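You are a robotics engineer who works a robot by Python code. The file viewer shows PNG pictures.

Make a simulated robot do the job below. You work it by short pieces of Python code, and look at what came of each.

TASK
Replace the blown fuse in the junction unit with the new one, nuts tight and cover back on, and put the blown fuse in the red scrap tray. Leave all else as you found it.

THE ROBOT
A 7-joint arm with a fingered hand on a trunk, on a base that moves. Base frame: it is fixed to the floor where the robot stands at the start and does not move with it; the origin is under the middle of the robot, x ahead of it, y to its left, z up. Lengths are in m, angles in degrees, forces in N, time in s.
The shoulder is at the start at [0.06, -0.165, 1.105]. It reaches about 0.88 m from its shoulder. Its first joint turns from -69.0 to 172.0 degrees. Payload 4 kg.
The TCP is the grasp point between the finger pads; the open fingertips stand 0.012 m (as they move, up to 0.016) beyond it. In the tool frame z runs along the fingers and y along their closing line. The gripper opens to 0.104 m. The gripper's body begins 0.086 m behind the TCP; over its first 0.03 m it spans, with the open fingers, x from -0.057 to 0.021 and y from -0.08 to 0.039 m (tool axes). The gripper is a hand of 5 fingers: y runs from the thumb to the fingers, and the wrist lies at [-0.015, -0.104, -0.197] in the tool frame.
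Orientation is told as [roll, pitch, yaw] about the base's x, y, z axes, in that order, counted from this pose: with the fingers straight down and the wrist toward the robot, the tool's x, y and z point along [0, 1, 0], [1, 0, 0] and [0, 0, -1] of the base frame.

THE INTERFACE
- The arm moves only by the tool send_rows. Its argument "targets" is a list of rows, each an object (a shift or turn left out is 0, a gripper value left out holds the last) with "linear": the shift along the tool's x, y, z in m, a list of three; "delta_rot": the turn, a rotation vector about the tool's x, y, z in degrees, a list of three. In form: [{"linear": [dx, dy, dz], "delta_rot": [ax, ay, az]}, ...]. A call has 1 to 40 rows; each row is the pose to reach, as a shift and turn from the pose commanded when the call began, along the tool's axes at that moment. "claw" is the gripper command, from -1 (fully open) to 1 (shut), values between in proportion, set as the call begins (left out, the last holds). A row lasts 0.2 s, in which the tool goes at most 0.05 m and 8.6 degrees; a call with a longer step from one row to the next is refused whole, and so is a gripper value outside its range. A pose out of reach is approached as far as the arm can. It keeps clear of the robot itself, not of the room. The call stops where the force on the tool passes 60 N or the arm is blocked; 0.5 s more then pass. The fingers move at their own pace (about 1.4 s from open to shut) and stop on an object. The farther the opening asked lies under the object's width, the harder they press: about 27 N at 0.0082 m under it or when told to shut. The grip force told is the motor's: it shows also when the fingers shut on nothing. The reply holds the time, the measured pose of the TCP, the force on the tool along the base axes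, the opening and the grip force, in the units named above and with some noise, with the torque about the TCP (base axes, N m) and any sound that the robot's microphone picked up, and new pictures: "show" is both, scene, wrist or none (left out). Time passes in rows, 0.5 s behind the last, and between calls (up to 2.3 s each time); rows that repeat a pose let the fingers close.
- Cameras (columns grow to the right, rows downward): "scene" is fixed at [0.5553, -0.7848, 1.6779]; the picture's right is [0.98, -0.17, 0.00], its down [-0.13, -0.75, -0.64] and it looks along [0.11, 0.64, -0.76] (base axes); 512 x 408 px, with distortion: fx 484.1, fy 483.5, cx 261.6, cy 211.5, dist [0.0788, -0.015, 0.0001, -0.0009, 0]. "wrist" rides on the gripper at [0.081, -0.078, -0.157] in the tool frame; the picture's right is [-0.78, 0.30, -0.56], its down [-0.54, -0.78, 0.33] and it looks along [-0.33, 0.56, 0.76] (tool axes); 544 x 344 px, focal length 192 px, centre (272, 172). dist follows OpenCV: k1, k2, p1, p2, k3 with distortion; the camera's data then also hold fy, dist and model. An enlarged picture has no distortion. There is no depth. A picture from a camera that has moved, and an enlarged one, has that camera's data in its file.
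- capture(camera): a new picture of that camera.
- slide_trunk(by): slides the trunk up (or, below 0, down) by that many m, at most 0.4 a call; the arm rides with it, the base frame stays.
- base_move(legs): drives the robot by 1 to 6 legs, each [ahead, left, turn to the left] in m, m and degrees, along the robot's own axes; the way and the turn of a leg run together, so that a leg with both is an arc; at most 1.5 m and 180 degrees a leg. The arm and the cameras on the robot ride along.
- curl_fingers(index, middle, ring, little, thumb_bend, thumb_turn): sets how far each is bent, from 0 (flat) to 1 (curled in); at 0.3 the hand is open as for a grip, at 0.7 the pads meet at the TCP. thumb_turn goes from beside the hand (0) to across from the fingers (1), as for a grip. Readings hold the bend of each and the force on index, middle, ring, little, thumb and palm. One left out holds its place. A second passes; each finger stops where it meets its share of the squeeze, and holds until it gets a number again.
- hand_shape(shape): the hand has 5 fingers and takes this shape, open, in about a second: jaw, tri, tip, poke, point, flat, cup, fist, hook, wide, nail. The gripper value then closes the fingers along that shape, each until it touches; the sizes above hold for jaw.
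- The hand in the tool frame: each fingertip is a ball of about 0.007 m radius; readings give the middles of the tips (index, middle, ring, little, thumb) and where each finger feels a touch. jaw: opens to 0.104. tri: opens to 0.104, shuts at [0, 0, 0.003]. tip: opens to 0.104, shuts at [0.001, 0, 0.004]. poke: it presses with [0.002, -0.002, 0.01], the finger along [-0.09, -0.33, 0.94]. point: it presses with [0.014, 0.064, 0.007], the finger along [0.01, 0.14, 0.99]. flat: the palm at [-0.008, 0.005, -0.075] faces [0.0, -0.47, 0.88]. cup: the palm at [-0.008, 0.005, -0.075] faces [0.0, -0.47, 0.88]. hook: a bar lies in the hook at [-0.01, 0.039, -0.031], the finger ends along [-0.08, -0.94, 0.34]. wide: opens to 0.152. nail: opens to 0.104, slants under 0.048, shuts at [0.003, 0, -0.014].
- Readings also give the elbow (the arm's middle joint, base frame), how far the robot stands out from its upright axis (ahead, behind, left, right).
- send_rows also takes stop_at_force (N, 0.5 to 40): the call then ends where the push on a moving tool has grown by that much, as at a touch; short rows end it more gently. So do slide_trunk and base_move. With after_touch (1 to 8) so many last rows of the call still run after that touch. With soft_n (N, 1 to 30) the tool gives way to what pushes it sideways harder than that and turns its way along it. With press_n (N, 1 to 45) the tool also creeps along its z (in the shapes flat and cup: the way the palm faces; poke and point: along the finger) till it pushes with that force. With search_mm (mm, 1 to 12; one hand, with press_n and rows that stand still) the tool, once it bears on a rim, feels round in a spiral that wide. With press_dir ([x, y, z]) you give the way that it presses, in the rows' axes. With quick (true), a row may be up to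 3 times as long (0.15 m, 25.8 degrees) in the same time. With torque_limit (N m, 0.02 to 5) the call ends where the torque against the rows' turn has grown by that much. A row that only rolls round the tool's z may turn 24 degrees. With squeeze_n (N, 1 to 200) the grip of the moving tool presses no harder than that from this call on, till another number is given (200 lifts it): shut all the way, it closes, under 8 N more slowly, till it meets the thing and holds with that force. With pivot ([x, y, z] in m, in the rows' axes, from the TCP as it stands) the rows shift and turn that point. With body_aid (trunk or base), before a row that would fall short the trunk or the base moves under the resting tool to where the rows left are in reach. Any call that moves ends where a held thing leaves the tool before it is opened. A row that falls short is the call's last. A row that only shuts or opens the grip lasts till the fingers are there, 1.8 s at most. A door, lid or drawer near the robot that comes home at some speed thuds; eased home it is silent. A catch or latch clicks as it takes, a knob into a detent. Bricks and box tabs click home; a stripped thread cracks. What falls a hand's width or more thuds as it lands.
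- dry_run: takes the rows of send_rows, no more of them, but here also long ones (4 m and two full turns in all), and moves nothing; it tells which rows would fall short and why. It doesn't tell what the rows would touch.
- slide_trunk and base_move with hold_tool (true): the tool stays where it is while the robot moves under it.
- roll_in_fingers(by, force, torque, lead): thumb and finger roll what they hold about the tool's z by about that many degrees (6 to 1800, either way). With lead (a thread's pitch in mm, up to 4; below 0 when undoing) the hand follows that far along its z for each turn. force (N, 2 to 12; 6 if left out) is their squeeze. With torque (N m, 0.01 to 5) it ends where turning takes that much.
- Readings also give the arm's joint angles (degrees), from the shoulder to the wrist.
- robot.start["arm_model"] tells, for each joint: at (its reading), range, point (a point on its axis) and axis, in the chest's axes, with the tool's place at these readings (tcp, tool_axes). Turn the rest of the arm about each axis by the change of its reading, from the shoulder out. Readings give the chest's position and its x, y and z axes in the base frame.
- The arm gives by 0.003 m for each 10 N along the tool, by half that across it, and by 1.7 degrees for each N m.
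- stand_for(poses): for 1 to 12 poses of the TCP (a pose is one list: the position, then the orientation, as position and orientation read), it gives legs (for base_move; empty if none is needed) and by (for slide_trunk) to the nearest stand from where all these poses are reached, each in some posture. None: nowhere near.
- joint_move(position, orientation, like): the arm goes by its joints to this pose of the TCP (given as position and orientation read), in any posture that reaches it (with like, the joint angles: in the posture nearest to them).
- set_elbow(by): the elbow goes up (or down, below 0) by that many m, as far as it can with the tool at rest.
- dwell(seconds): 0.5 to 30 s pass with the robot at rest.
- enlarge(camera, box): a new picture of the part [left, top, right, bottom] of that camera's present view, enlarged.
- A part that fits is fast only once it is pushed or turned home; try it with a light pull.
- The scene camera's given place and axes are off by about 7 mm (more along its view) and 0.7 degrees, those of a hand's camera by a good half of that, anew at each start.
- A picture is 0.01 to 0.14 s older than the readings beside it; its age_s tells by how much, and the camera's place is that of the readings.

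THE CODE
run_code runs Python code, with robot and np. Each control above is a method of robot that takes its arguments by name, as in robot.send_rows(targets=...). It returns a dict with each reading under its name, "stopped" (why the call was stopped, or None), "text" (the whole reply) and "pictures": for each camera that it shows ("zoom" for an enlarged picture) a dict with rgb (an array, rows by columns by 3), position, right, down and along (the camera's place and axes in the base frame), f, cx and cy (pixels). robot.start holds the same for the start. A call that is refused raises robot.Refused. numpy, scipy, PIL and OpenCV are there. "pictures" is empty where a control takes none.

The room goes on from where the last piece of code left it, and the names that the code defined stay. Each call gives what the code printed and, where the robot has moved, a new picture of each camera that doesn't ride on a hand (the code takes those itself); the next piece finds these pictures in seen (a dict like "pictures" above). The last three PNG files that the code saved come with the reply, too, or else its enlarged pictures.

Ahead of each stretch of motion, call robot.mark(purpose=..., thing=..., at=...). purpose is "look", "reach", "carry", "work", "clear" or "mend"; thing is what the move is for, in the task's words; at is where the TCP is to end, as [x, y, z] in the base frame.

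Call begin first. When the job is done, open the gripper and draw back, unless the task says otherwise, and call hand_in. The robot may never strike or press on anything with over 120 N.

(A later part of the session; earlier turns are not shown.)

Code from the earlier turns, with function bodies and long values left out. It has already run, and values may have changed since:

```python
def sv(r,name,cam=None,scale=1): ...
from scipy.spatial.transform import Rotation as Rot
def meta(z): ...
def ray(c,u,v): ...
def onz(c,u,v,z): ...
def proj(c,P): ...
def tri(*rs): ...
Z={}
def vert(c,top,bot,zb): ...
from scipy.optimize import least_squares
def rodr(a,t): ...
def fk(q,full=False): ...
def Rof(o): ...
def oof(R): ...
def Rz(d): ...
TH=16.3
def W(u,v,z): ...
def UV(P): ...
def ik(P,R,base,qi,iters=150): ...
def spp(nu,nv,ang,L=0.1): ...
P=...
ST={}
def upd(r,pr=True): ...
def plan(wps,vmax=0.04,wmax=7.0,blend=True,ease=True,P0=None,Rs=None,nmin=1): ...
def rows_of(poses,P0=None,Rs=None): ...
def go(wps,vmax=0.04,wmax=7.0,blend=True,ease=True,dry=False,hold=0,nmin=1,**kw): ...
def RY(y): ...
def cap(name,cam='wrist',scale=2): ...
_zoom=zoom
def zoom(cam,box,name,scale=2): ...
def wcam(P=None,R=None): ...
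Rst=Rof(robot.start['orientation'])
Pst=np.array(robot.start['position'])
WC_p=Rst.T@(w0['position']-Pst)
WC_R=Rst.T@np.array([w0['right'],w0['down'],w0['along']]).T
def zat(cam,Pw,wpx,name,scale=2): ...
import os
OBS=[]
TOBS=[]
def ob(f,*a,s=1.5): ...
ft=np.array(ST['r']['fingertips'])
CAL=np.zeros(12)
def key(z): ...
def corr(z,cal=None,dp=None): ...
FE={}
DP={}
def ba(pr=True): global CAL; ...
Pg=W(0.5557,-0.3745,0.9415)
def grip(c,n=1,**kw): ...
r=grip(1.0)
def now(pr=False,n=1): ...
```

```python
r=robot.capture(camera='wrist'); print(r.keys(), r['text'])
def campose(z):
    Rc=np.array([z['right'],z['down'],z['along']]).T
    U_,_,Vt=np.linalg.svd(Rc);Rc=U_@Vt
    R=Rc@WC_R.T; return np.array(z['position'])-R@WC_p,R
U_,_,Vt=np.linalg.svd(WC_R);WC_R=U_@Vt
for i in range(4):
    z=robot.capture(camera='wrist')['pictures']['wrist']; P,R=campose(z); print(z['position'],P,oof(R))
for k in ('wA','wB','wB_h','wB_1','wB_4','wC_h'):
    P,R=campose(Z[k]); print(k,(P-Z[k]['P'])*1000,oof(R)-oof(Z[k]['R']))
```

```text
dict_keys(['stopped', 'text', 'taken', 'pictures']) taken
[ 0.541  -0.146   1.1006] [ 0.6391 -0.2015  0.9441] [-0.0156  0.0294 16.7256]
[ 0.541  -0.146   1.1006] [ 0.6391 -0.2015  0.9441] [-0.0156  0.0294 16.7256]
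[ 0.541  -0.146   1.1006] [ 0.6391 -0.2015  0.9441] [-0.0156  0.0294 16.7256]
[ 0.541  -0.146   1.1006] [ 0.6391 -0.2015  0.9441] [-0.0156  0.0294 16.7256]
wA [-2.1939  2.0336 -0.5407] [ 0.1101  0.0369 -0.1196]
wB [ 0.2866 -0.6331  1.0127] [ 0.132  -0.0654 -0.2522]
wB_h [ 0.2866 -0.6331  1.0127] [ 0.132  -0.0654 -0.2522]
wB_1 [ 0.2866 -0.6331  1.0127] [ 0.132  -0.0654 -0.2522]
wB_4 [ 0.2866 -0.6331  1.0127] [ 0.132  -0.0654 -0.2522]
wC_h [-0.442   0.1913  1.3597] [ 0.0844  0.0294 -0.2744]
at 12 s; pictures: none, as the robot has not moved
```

```python
def now(pr=False):
    z=robot.capture(camera='wrist')['pictures']['wrist']; ST['P'],ST['R']=campose(z)
    if pr: print('now',ST['P'],'uv',UV(ST['P']),oof(ST['R']).round(2))
    return ST['P'].copy(),ST['R'].copy()
for k in Z:
    if Z[k].get('cam')=='wrist': Z[k]['P'],Z[k]['R']=campose(Z[k])
Z['sB_h']['P'],Z['sB_h']['R']=Z['wB_h']['P'],Z['wB_h']['R']
Z['sC_h']['P'],Z['sC_h']['R']=Z['wC_h']['P'],Z['wC_h']['R']
def zoom(cam,box,name,scale=2):
    z=_zoom(cam,box,name,scale); z['cam']=cam
    if cam=='wrist': z['P'],z['R']=campose(z)
    else: z['P'],z['R']=now()
    return z
_cap=cap
def cap(name,cam='wrist',scale=2):
    z=_cap(name,cam,scale); z['cam']=cam; z['P'],z['R']=campose(z) if cam=='wrist' else now(); return z
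_go=go
def go(wps,**kw):
    now(); r=_go(wps,**kw)
    if r is not None:
        now(); print('    settled err mm',((ST['P']-wps[-1][0])*1000).round(1),Rot.from_matrix(ST['R']@wps[-1][1].T).as_rotvec(degrees=True).round(2))
    return r
P,R=now(True); COVER_GRIP=(P,R)
robot.mark(purpose='carry',thing='cover of the junction unit',at=W(0.742,-0.241,0.924).round(4).tolist())
ps=[(P+[0,0,dz],R) for dz in (0.003,0.008,0.016,0.03,0.05,0.068,0.078)]
r=upd(robot.send_rows(targets=rows_of(ps)))
print(r['finger forces']); now(True)
cap('wD')
```

```text
now [ 0.6391 -0.2015  0.9441] uv [ 0.5568 -0.3728  0.9441] [-0.02  0.03 16.73]
t 14.2 P [0.6399, -0.2027, 1.022] uv [ 0.5573 -0.3742  1.022 ] o [-0.1, 0.2, 16.4] F [-0.5, -0.7, -2.2] T [-0.01, 0.01, 0.02] w 0.0073 ff 27.3 stop None
    ['touch: [[0.0051, 0.0077, 0.0037], [-0.0096, 0.006, 0.0041], [-0.0266, 0.0039, 0.0], -, [0.0018, -0.0087, 0.0018]]', "joints allow a turn about the tool's z of: [140.0, -200.0]", 'heard: pop']
[16.4, 6.6, 2.0, 0.0, 24.9, 0.1]
now [ 0.6396 -0.203   1.0217] uv [ 0.5569 -0.3744  1.0217] [ 0.02  0.09 16.23]
at 14 s; pictures: scene, wD.png
```

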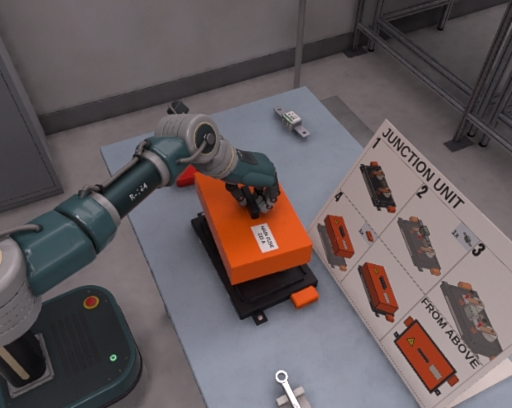

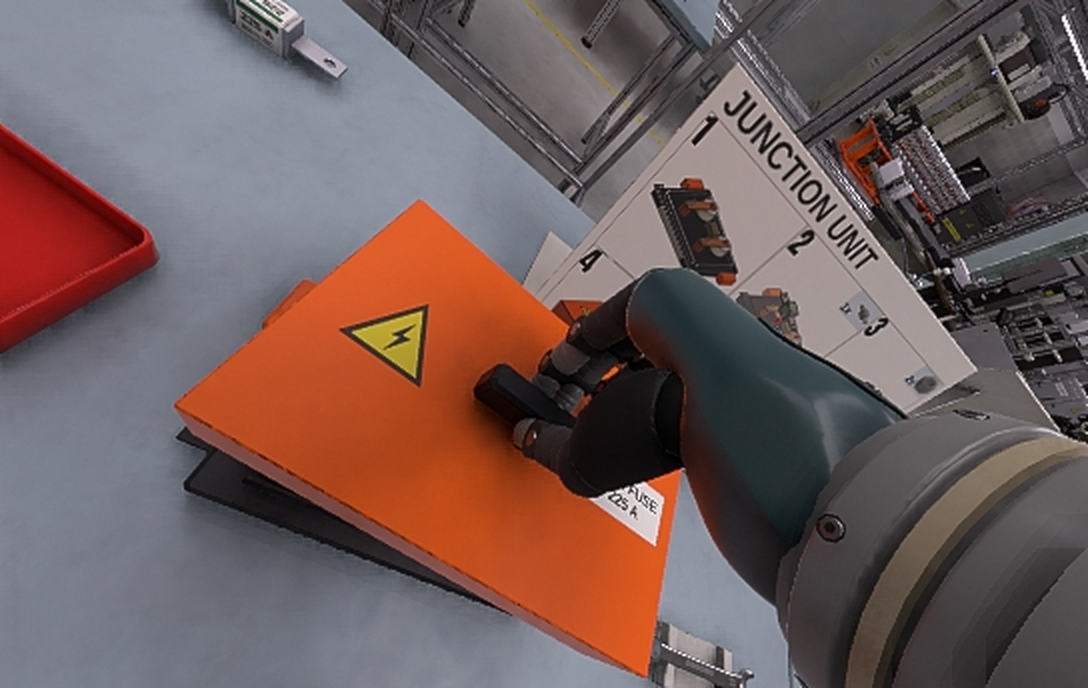

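```python
ba(False)
zoom('scene',[180,150,330,300],'sD')
cS=corr(Z['sD']);cW=corr(Z['wD'])
zt=0.926+0.0776
C=[onz(cW,*p,zt) for p in [(174,405),(420,199),(647,676)]]
print([UV(c) for c in C],np.degrees(np.arctan2(*(C[1]-C[0])[1::-1])),np.degrees(np.arctan2(*(C[0]-C[2])[1::-1]))-90, UV((C[1]+C[2])/2))
```

```text
[array([ 0.4939, -0.2476,  1.0036]), array([ 0.6394, -0.2644,  1.0036]), array([ 0.4686, -0.4905,  1.0036])] 9.744079180574571 10.343603093036904 [ 0.554  -0.3774  1.0036]
at 14 s; pictures: sD.png
```

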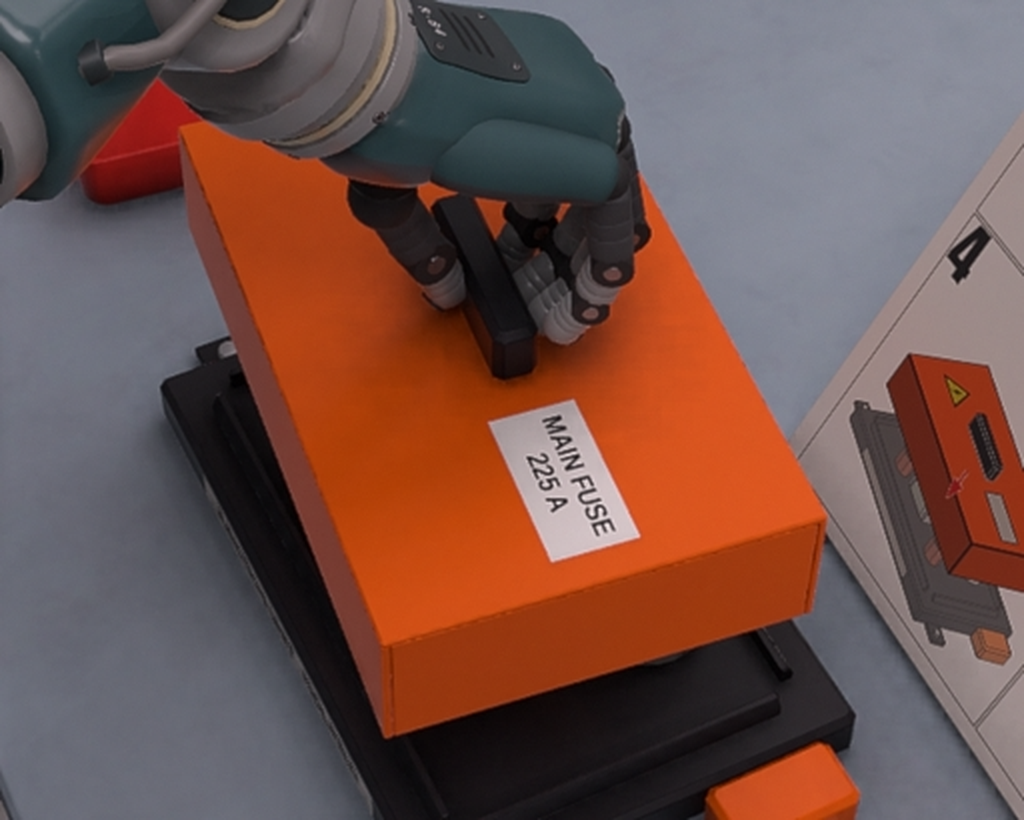

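```python
Rp=RY(22.5)
r=go([(W(0.615,-0.238,1.022),Rp),(W(0.745,-0.238,1.015),Rp),(W(0.745,-0.238,0.936),Rp)],vmax=0.035)
r=go([(W(0.745,-0.238,0.912),Rp)],vmax=0.004,ease=False,stop_at_force=4)
cap('wE')
```

```text
t 17.0 P [0.7803, -0.0186, 0.9349] uv [ 0.7437 -0.2369  0.9349] o [-0.2, 0.1, 22.8] F [0.0, -0.1, -2.3] T [-0.03, 0.01, -0.02] w 0.0074 ff 26.9 stop None
    ['touch: [[0.0051, 0.0067, 0.0034], [-0.0101, 0.0067, 0.0042], [-0.027, 0.0058, 0.0001], -, [-0.0005, -0.0091, 0.0014]]', "joints allow a turn about the tool's z of: [120.0, -80.0]"]
    err mm [-1.6  0.7 -1.1] q [84.1, 49.2, -99.7, 81.7, 62.5, -45.5, 43.3]
    settled err mm [-1.8 -1.2 -1.6] [-0.23  0.06  0.17]
t 18.7 P [0.7816, -0.0185, 0.9206] uv [ 0.745  -0.2371  0.9206] o [0.1, -0.2, 22.6] F [-0.1, -0.7, -2.5] T [-0.02, -0.07, 0.0] w 0.0078 ff 27.4 stop stopped in row 6: the force on the tool changed by as much as was asked; the commanded pose now lies on the row's line, as far along as the tool got
    ['touch: [[0.0044, 0.0077, 0.0037], [-0.0106, 0.0061, 0.004], [-0.0276, 0.0059, -0.0002], -, [-0.0002, -0.0091, 0.0021]]', "joints allow a turn about the tool's z of: [120.0, -80.0]", "stopped in row 6: the force on the tool changed by as much as was asked; the commanded pose now lies on the row's line, as far along as the tool got"]
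    err mm [-0.3  0.8  8.6] q [82.4, 48.7, -99.4, 80.7, 61.2, -44.0, 44.2]
    settled err mm [-1.4 -0.8  9.5] [ 0.07 -0.06 -0.11]
at 19 s; pictures: scene, wE.png
```

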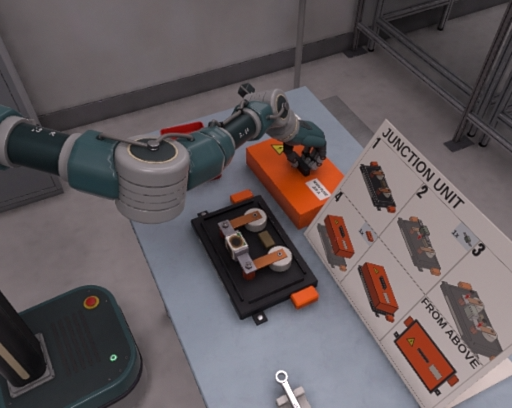

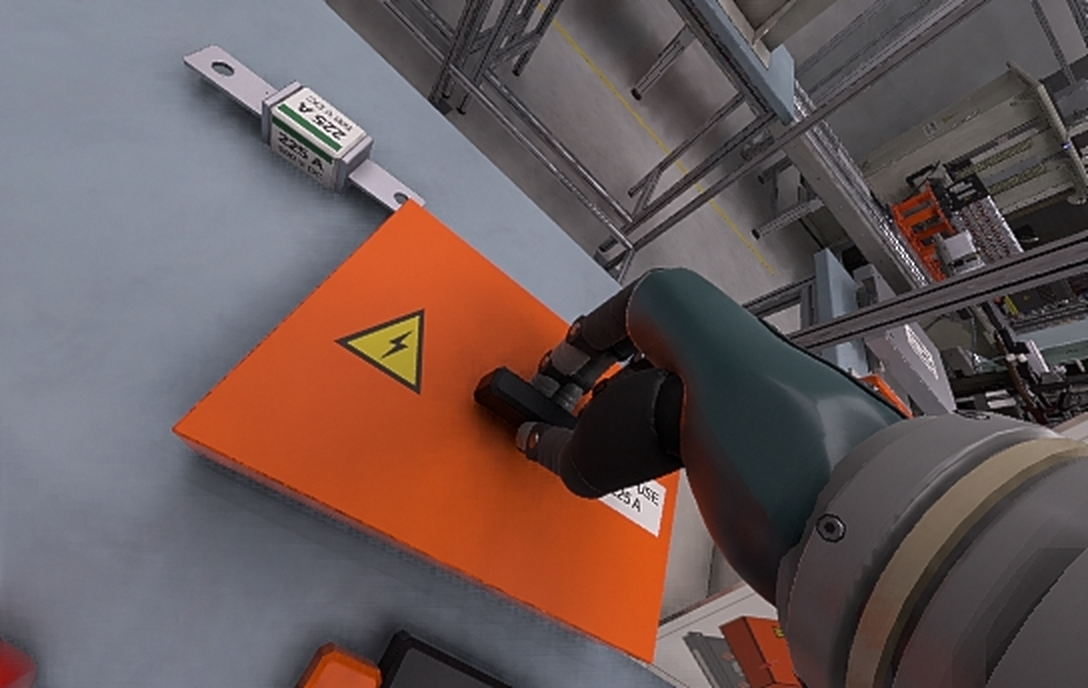

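```python
zoom('wrist',[85,10,225,110],'wE_f')
zoom('scene',[205,205,300,281],'sE_in')
zoom('scene',[235,125,350,235],'sE_cov')
```

```text
at 19 s; pictures: wE_f.png, sE_in.png, sE_cov.png
```

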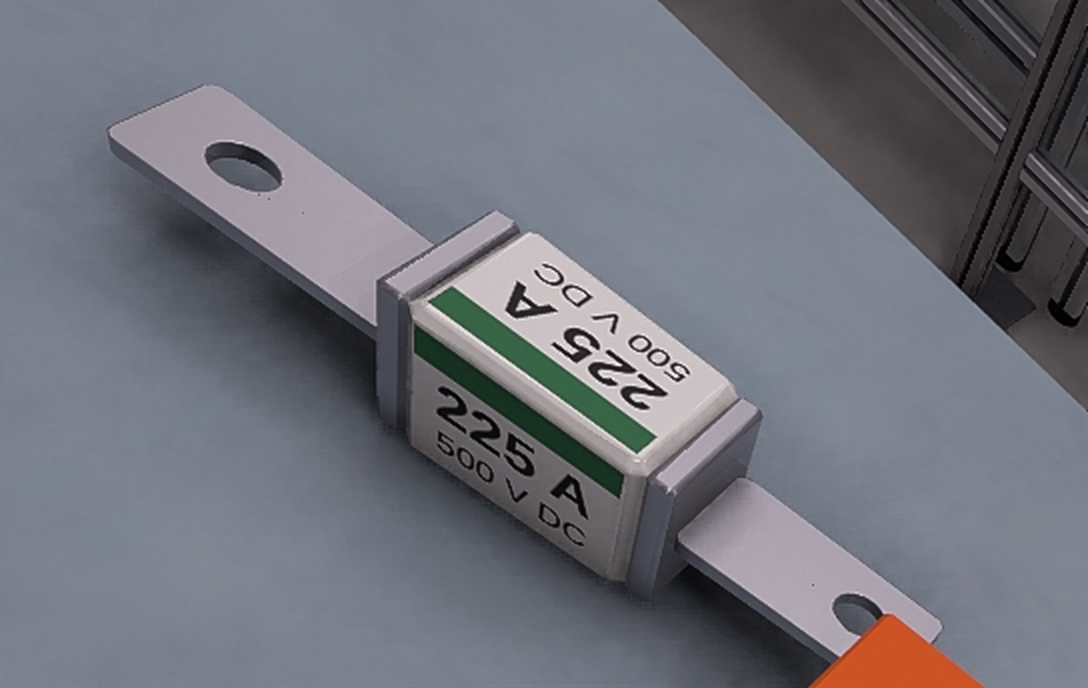

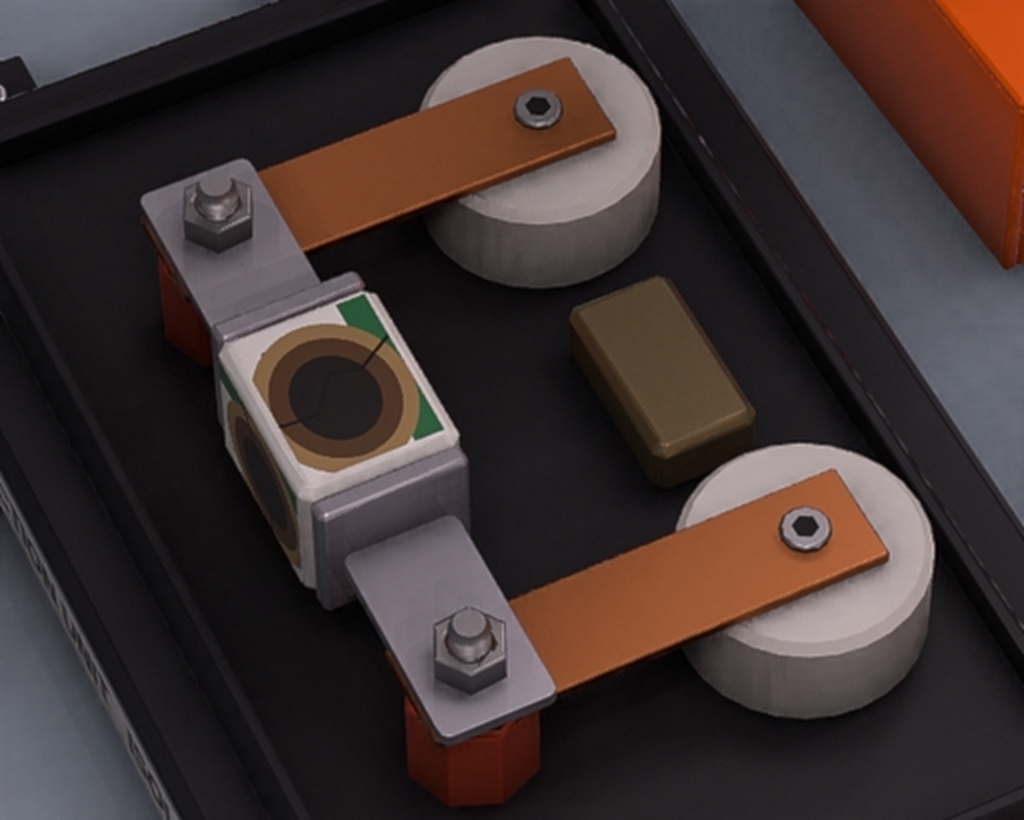

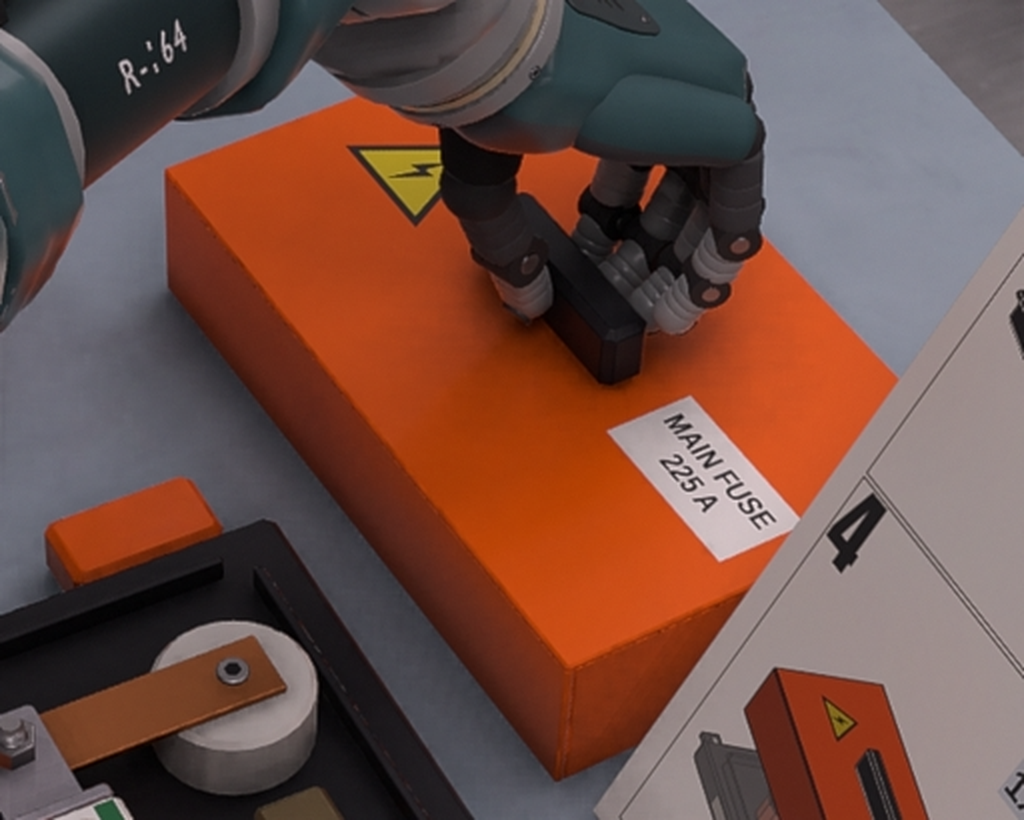

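```python
ob('nh1',('wE_f',244,166))
ba()
c=corr(Z['wB_3'])
for n,p,z in [('bar1 far',(690,424),0.865),('bar2 far',(938,537),0.865),('open end',(1030,650),0.872),('G',(755,598),0.87),('E',(870,645),0.87),('13',(960,680),.87)]: print(n,UV(onz(c,*p,z)))
c=corr(Z['s_ring'])
for n,p,z in [('bar1 far',(630,590),0.865),('bar1 near',(335,745),0.865),('G',(545,770),0.87),('h',(470,620),0.87)]: print(n,UV(onz(c,*p,z)))
c=corr(Z['sE_in'])
for z in (0.9,0.91): print(UV(onz(c,216,184,z)),UV(onz(c,469,624,z)))
```

```text
cal mm/deg [  1.24  -7.2  -13.79  -0.18   0.11   0.11  -1.03   1.08  -5.82   0.1    0.09  -0.2 ] 
sd [2.63 2.27 3.43 0.13 0.15 0.16 0.77 0.54 0.91 0.11 0.18 0.18]
rms 0.47120148485855895 []
c1 [ 0.5335 -0.1122  0.9259] uv [ 0.4806 -0.2575  0.9259] sd [0.8 0.8 1.9]
c2 [ 0.6773 -0.0701  0.9248] uv [ 0.6304 -0.2574  0.9248] sd [1.  1.  1.7]
c4 [ 0.6012 -0.3423  0.9262] uv [ 0.4809 -0.4973  0.9262] sd [0.7 0.8 0.8]
hd1 [ 0.6305 -0.1759  0.9487] uv [ 0.5558 -0.3458  0.9487] sd [1.  0.8 1.7]
k1 [ 0.8915 -0.1475  1.0901] uv [ 0.8142 -0.3917  1.0901] sd [1.1 0.9 0.9]
k2 [ 0.9174 -0.2302  1.0958] uv [ 0.8159 -0.4785  1.0958] sd [1.2 1.  1. ]
nh1 [0.7883 0.2387 0.8665] uv [0.8236 0.0079 0.8665] sd [0.8 1.6 1.4]
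nh2 [0.8324 0.1349 0.8672] uv [ 0.8368 -0.1042  0.8672] sd [0.7 1.7 1.5]
ring [ 0.6459 -0.4804  0.8746] uv [ 0.4851 -0.6424  0.8746] sd [0.8 1.2 1.1]
tA [ 0.5922 -0.1152  0.9274] uv [ 0.5361 -0.2768  0.9274] sd [0.7 0.7 1.4]
tB [ 0.6365 -0.1254  0.9275] uv [ 0.5758 -0.299   0.9275] sd [0.7 0.7 1.2]
tC [ 0.6045 -0.1573  0.9283] uv [ 0.5361 -0.3207  0.9283] sd [0.7 0.6 1.2]
tc1 [0.3154 0.1894 0.8464] uv [0.3558 0.0933 0.8464] sd [1.4 1.3 2.3]
bar1 far [ 0.5093 -0.6805  0.865 ]
bar2 far [ 0.5091 -0.7698  0.865 ]
open end [ 0.4949 -0.7923  0.872 ]
G [ 0.4844 -0.6962  0.87  ]
E [ 0.4843 -0.7353  0.87  ]
13 [ 0.4846 -0.768   0.87  ]
bar1 far [ 0.5088 -0.6736  0.865 ]
bar1 near [ 0.4615 -0.6741  0.865 ]
G [ 0.4849 -0.6914  0.87  ]
h [ 0.4855 -0.6687  0.87  ]
[ 0.5271 -0.3091  0.9   ] [ 0.5271 -0.4238  0.9   ]
[ 0.5244 -0.3167  0.91  ] [ 0.5244 -0.43    0.91  ]
at 19 s; pictures: none, as the robot has not moved
```

```python
COVER_PARK=now()
robot.mark(purpose='clear',thing='cover of the junction unit',at=W(0.745,-0.238,0.975).round(4).tolist())
r=grip(0.2)
robot.mark(purpose='reach',thing='spanner',at=W(0.485,-0.718,0.873).round(4).tolist())
wp=[(W(0.744,-0.238,0.995),RY(22.5)),(W(0.60,-0.33,1.0),RY(21)),(W(0.485,-0.69,0.98),RY(19)),(W(0.485,-0.718,0.915),RY(19))]
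now(); go(wp,dry=True)
```

```text
t 20.3 P [0.781, -0.0186, 0.9199] uv [ 0.7444 -0.2371  0.9199] o [0.1, -0.1, 22.6] F [-0.1, 0.5, -0.8] T [0.04, 0.02, -0.05] w 0.0409 ff 0.1 stop None
    ['mean force: [0.22, -0.05, -0.41]', "joints allow a turn about the tool's z of: [120.0, -80.0]"]
19 every row is in reach
fingertips at the last pose, as now bent (base frame): [[0.693, -0.538, 0.909], [0.699, -0.554, 0.909], [0.704, -0.57, 0.912], [0.712, -0.584, 0.925], [0.641, -0.563, 0.91]]
at 20 s; pictures: scene
```

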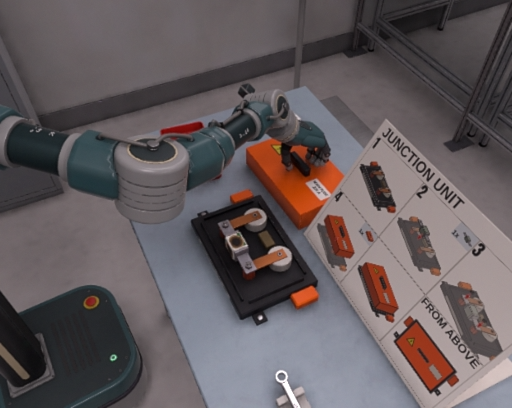

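```python
r=go([(W(0.744,-0.238,0.995),RY(22.5)),(W(0.61,-0.32,1.0),RY(21.5)),(W(0.555,-0.475,0.99),RY(21))])
cap('wF')
zat('wrist',W(0.526,-0.32,0.905),90,'wF_L')
zat('wrist',W(0.526,-0.432,0.905),90,'wF_R')
```

```text
t 23.1 P [0.6665, -0.3001, 0.9887] uv [ 0.5555 -0.4751  0.9887] o [0.2, 0.2, 20.9] F [0.3, 0.2, 0.0] T [0.01, 0.0, 0.0] w 0.0409 ff 0.0 stop None
    ["joints allow a turn about the tool's z of: [160.0, -170.0]"]
    err mm [ 0.5  0.  -1.3] q [84.4, 95.1, -94.3, 103.7, 81.3, -44.0, 10.9]
    settled err mm [-1.5  0.5 -0.6] [-0.09  0.24 -0.02]
at 23 s; pictures: scene, wF.png, wF_L.png, wF_R.png
```

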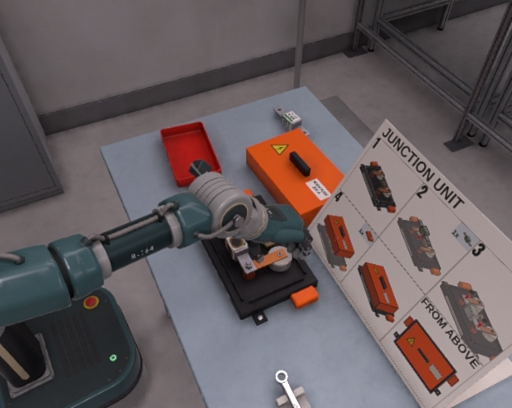

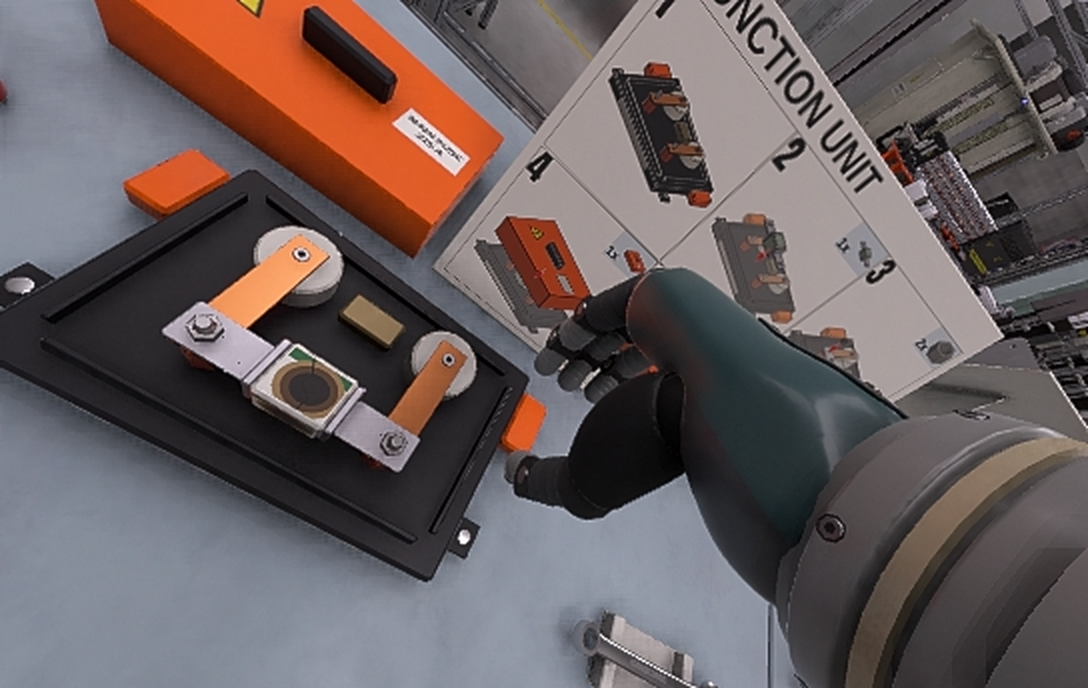

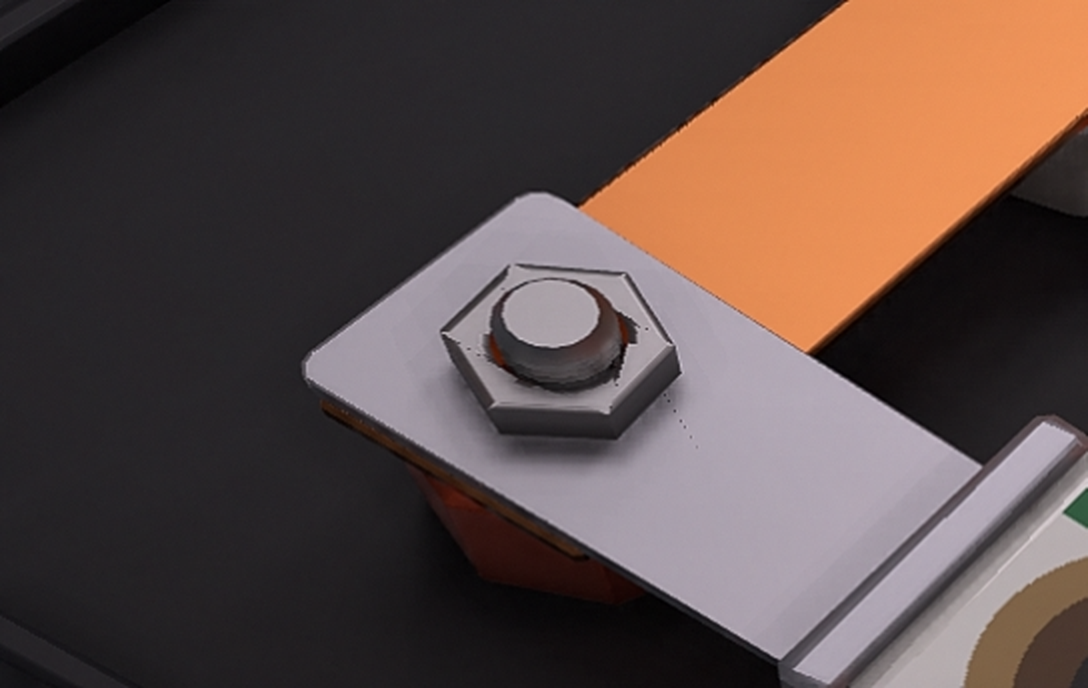

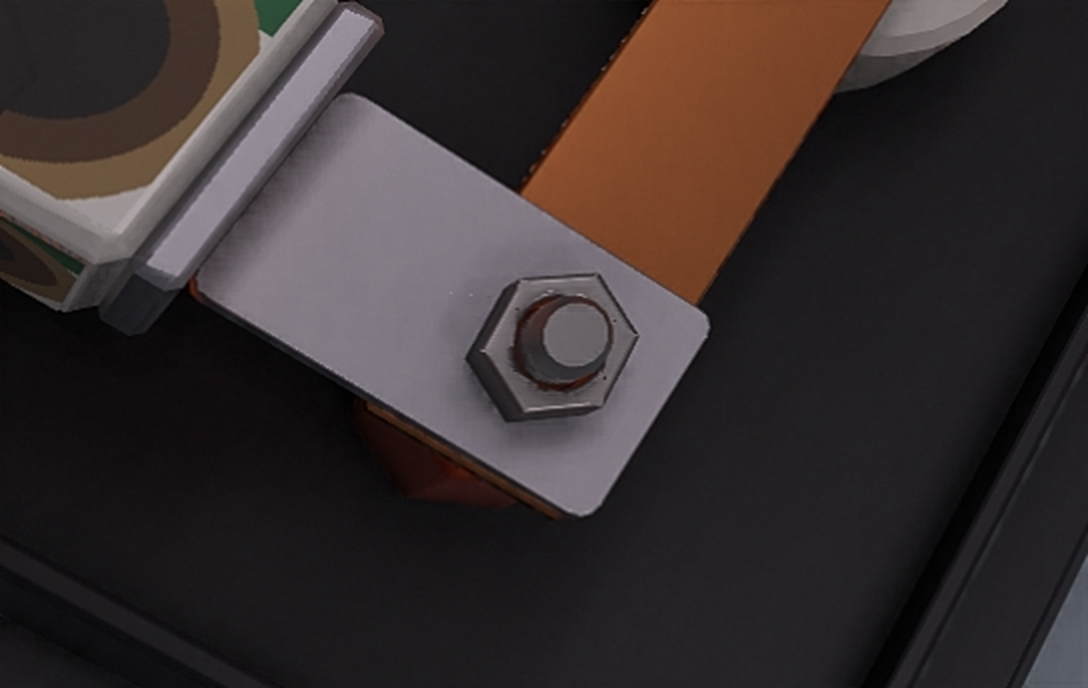

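```python
zoom('wrist',[115,100,255,200],'wF_s')
zoom('wrist',[265,287,375,344],'wF_sp')
zoom('wrist',[215,0,400,140],'wF_k')
```

```text
at 23 s; pictures: wF_s.png, wF_sp.png, wF_k.png
```

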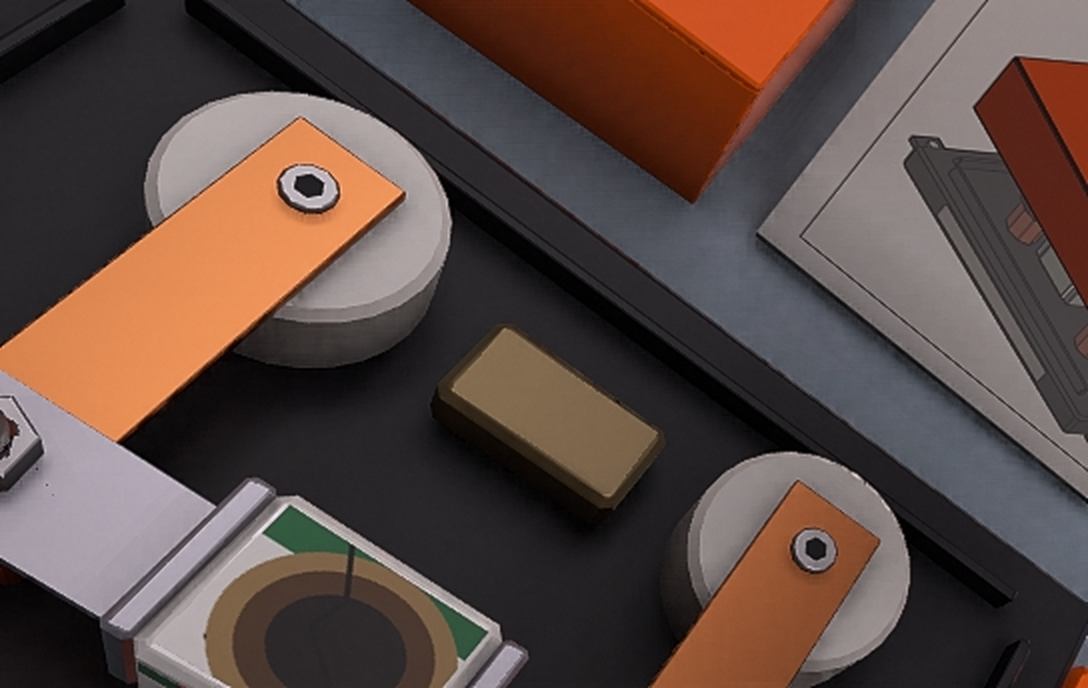

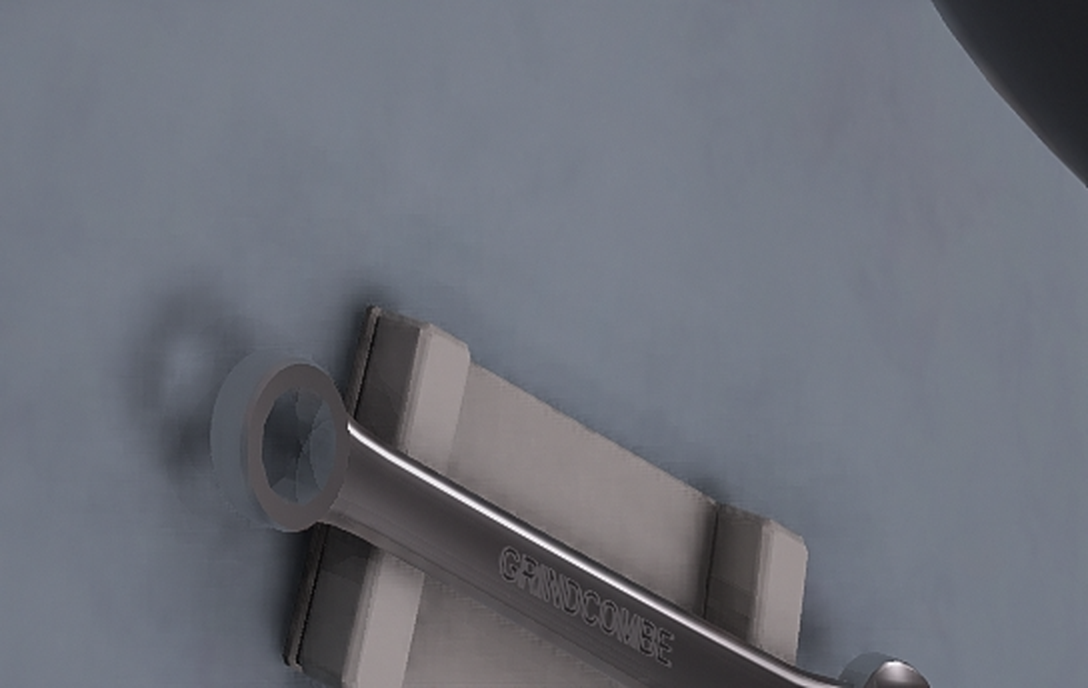

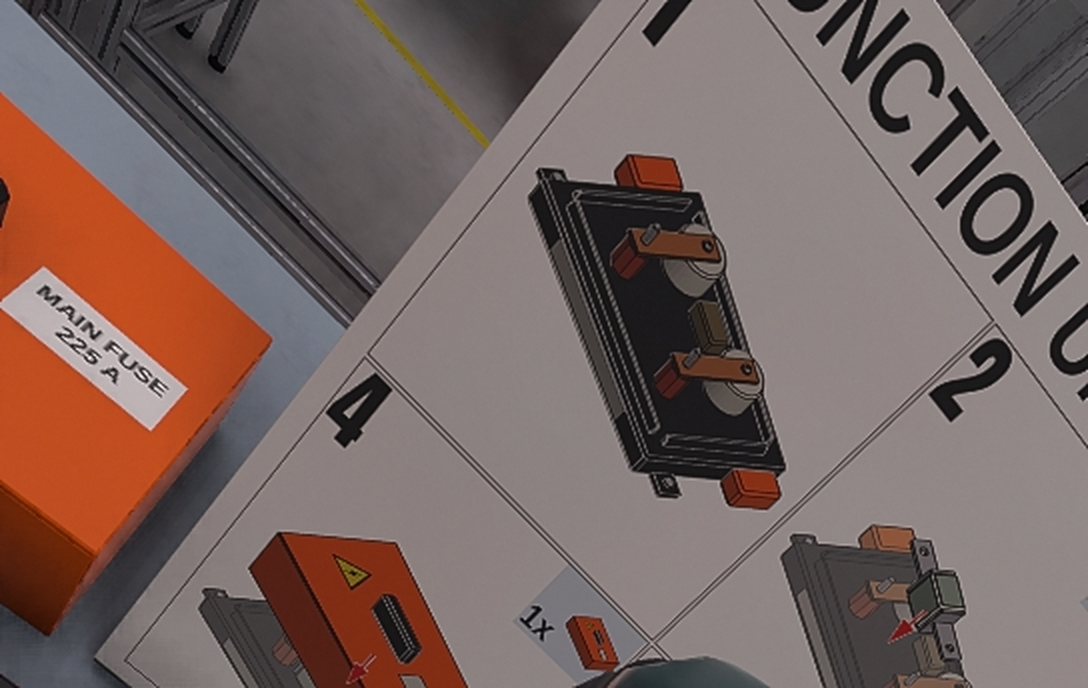

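```python
ob('sL',('sE_in',216,184),('wF_L',551,313));ob('sR',('sE_in',469,624),('wF_R',576,335))
ob('bL',('sE_in',538,106),('wF_s',309,186),s=1);ob('bR',('sE_in',806,526),('wF_s',815,549),s=1)
ob('ring',('wF_sp',297,446),s=2)
ob('k2',('wF_k',895,133),s=4)
OBS[:]=[o for o in OBS if not(o[0]=='k2' and o[1]=='wF_k')]
ob('k3',('wF_s',802,238),('sB_h',988,516),s=2);OBS[:]=[o for o in OBS if o[0]!='k3']
ob('k3',('wF_s',802,238),('sC_h',886,477),s=1.5)
ba()
def hexfit(img,pts,z):
    c=corr(Z[img]); Q=np.array([onz(c,*p,z) for p in pts]); m=Q.mean(0); d=Q-m
    a=np.degrees(np.angle(np.sum(np.exp(6j*np.arctan2(d[:,1],d[:,0]))))/6)
    return UV(m),np.linalg.norm(d,axis=1).mean(),a%60
for z in (0.904,0.906):
  print(hexfit('wF_L',[(512,264),(625,272),(675,344),(610,413),(489,407),(441,333)],z))
  print(hexfit('wF_R',[(518,277),(598,274),(638,335),(602,407),(521,412),(481,349)],z))
robot.mark(purpose='reach',thing='spanner',at=W(0.485,-0.718,0.873).round(4).tolist())
r=go([(W(0.487,-0.70,0.97),RY(20.3)),(W(0.485,-0.718,0.905),RY(20.3))])
cap('wG')
zat('wrist',W(0.485,-0.70,0.87),200,'wG_s')
zat('scene',W(0.485,-0.68,0.87),100,'sG_s')
```

```text
cal mm/deg [ -0.31  -5.76 -11.94  -0.1    0.19   0.14  -1.13   1.07  -5.39   0.11   0.14  -0.08] 
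sd [2.51 2.01 3.03 0.12 0.15 0.13 0.69 0.52 0.83 0.11 0.15 0.14]
rms 0.44707007993991854 []
bL [ 0.6576 -0.1408  0.9005] uv [ 0.5916 -0.3197  0.9005] sd [0.6 1.  1.5]
bR [ 0.6893 -0.2486  0.9006] uv [ 0.5918 -0.4321  0.9006] sd [0.5 0.5 1. ]
c1 [ 0.5338 -0.112   0.9257] uv [ 0.4809 -0.2573  0.9257] sd [0.8 0.8 1.9]
c2 [ 0.6773 -0.0703  0.925 ] uv [ 0.6304 -0.2576  0.925 ] sd [1.  1.  1.6]
c4 [ 0.6009 -0.3418  0.9258] uv [ 0.4808 -0.4967  0.9258] sd [0.6 0.7 0.8]
hd1 [ 0.6305 -0.1758  0.9486] uv [ 0.5558 -0.3457  0.9486] sd [1.  0.8 1.7]
k1 [ 0.8908 -0.148   1.09  ] uv [ 0.8134 -0.392   1.09  ] sd [1.  0.7 0.9]
k2 [ 0.9166 -0.2306  1.0955] uv [ 0.815  -0.4786  1.0955] sd [1.1 0.8 0.9]
k3 [ 0.7635 -0.1832  0.8612] uv [ 0.6814 -0.3901  0.8612] sd [0.8 0.9 1.5]
nh1 [0.7886 0.238  0.8671] uv [0.8237 0.0071 0.8671] sd [0.8 1.3 1.2]
nh2 [0.8324 0.1341 0.8679] uv [ 0.8366 -0.1049  0.8679] sd [0.7 1.4 1.3]
ring [ 0.6454 -0.4796  0.8739] uv [ 0.4849 -0.6414  0.8739] sd [0.6 1.  1. ]
sL [ 0.592  -0.1599  0.9139] uv [ 0.5233 -0.3196  0.9139] sd [0.6 1.  1.8]
sR [ 0.6235 -0.2678  0.9137] uv [ 0.5233 -0.4321  0.9137] sd [0.5 0.5 1. ]
tA [ 0.5924 -0.1151  0.9273] uv [ 0.5363 -0.2767  0.9273] sd [0.7 0.7 1.4]
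tB [ 0.6365 -0.1253  0.9275] uv [ 0.5758 -0.2989  0.9275] sd [0.7 0.7 1.2]
tC [ 0.6046 -0.1572  0.9281] uv [ 0.5362 -0.3205  0.9281] sd [0.7 0.6 1.2]
tc1 [0.3162 0.1896 0.8463] uv [0.3567 0.0932 0.8463] sd [1.3 1.2 2.2]
(array([ 0.5241, -0.3182,  0.904 ]), np.float64(0.007541239020478114), np.float64(22.756747910833834))
(array([ 0.5242, -0.4324,  0.904 ]), np.float64(0.007561861443615682), np.float64(21.9698357715521))
(array([ 0.5236, -0.3189,  0.906 ]), np.float64(0.0074797862717016035), np.float64(22.756747910833784))
(array([ 0.5237, -0.4321,  0.906 ]), np.float64(0.007500240644922621), np.float64(21.969835771552155))
t 26.2 P [0.6708, -0.5537, 0.903] uv [ 0.4884 -0.7197  0.903 ] o [0.0, -0.1, 20.6] F [-0.7, 0.3, -0.2] T [-0.01, 0.01, 0.01] w 0.0409 ff 0.0 stop None
    ["joints allow a turn about the tool's z of: [20.0, -20.0]"]
    err mm [ 3.8 -0.7 -2. ] q [78.3, 90.1, -110.6, 52.3, 148.7, -42.3, -66.4]
    settled err mm [ 3.2 -1.8 -1. ] [ 0.12 -0.18  0.12]
at 26 s; pictures: scene, wG.png, wG_s.png, sG_s.png
```

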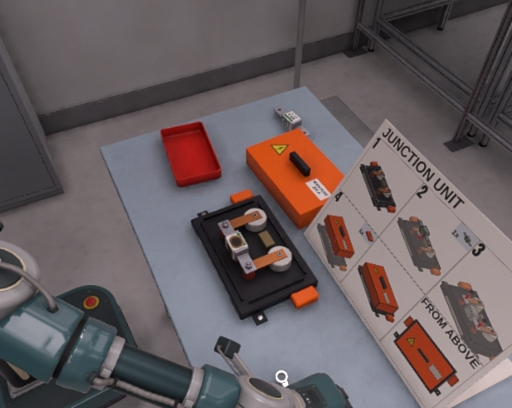

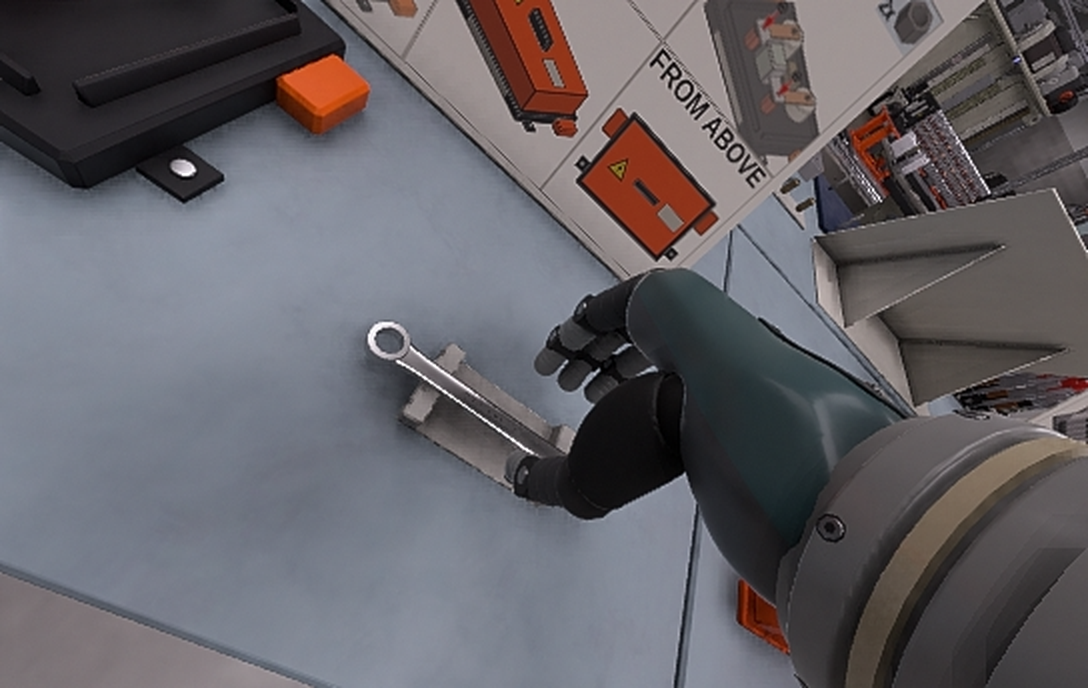

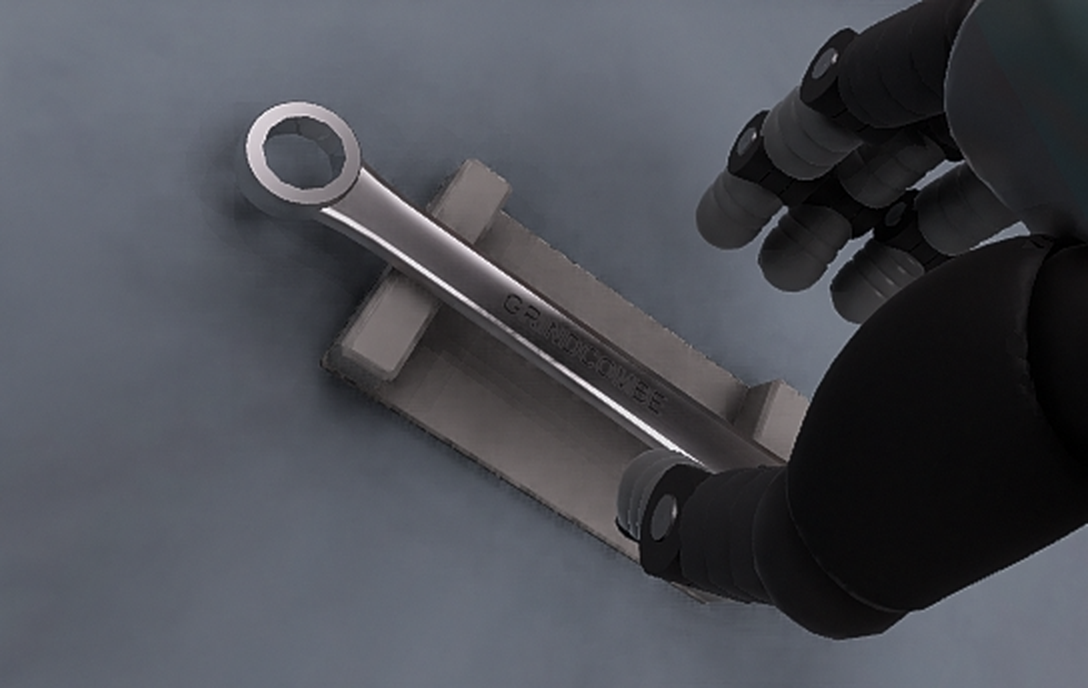

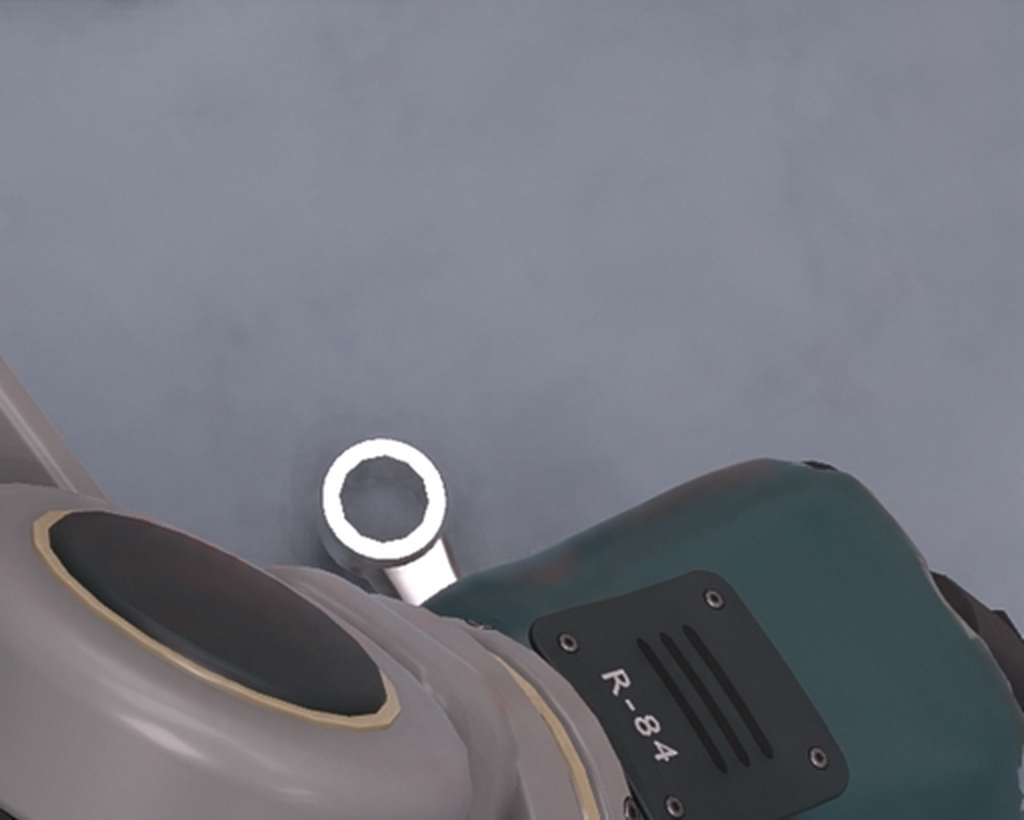

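```python
zoom('wrist',[160,148,250,205],'wG_r')
zoom('wrist',[205,175,295,232],'wG_h')
zoom('wrist',[50,20,200,115],'wG_b')
```

```text
at 26 s; pictures: wG_r.png, wG_h.png, wG_b.png
```

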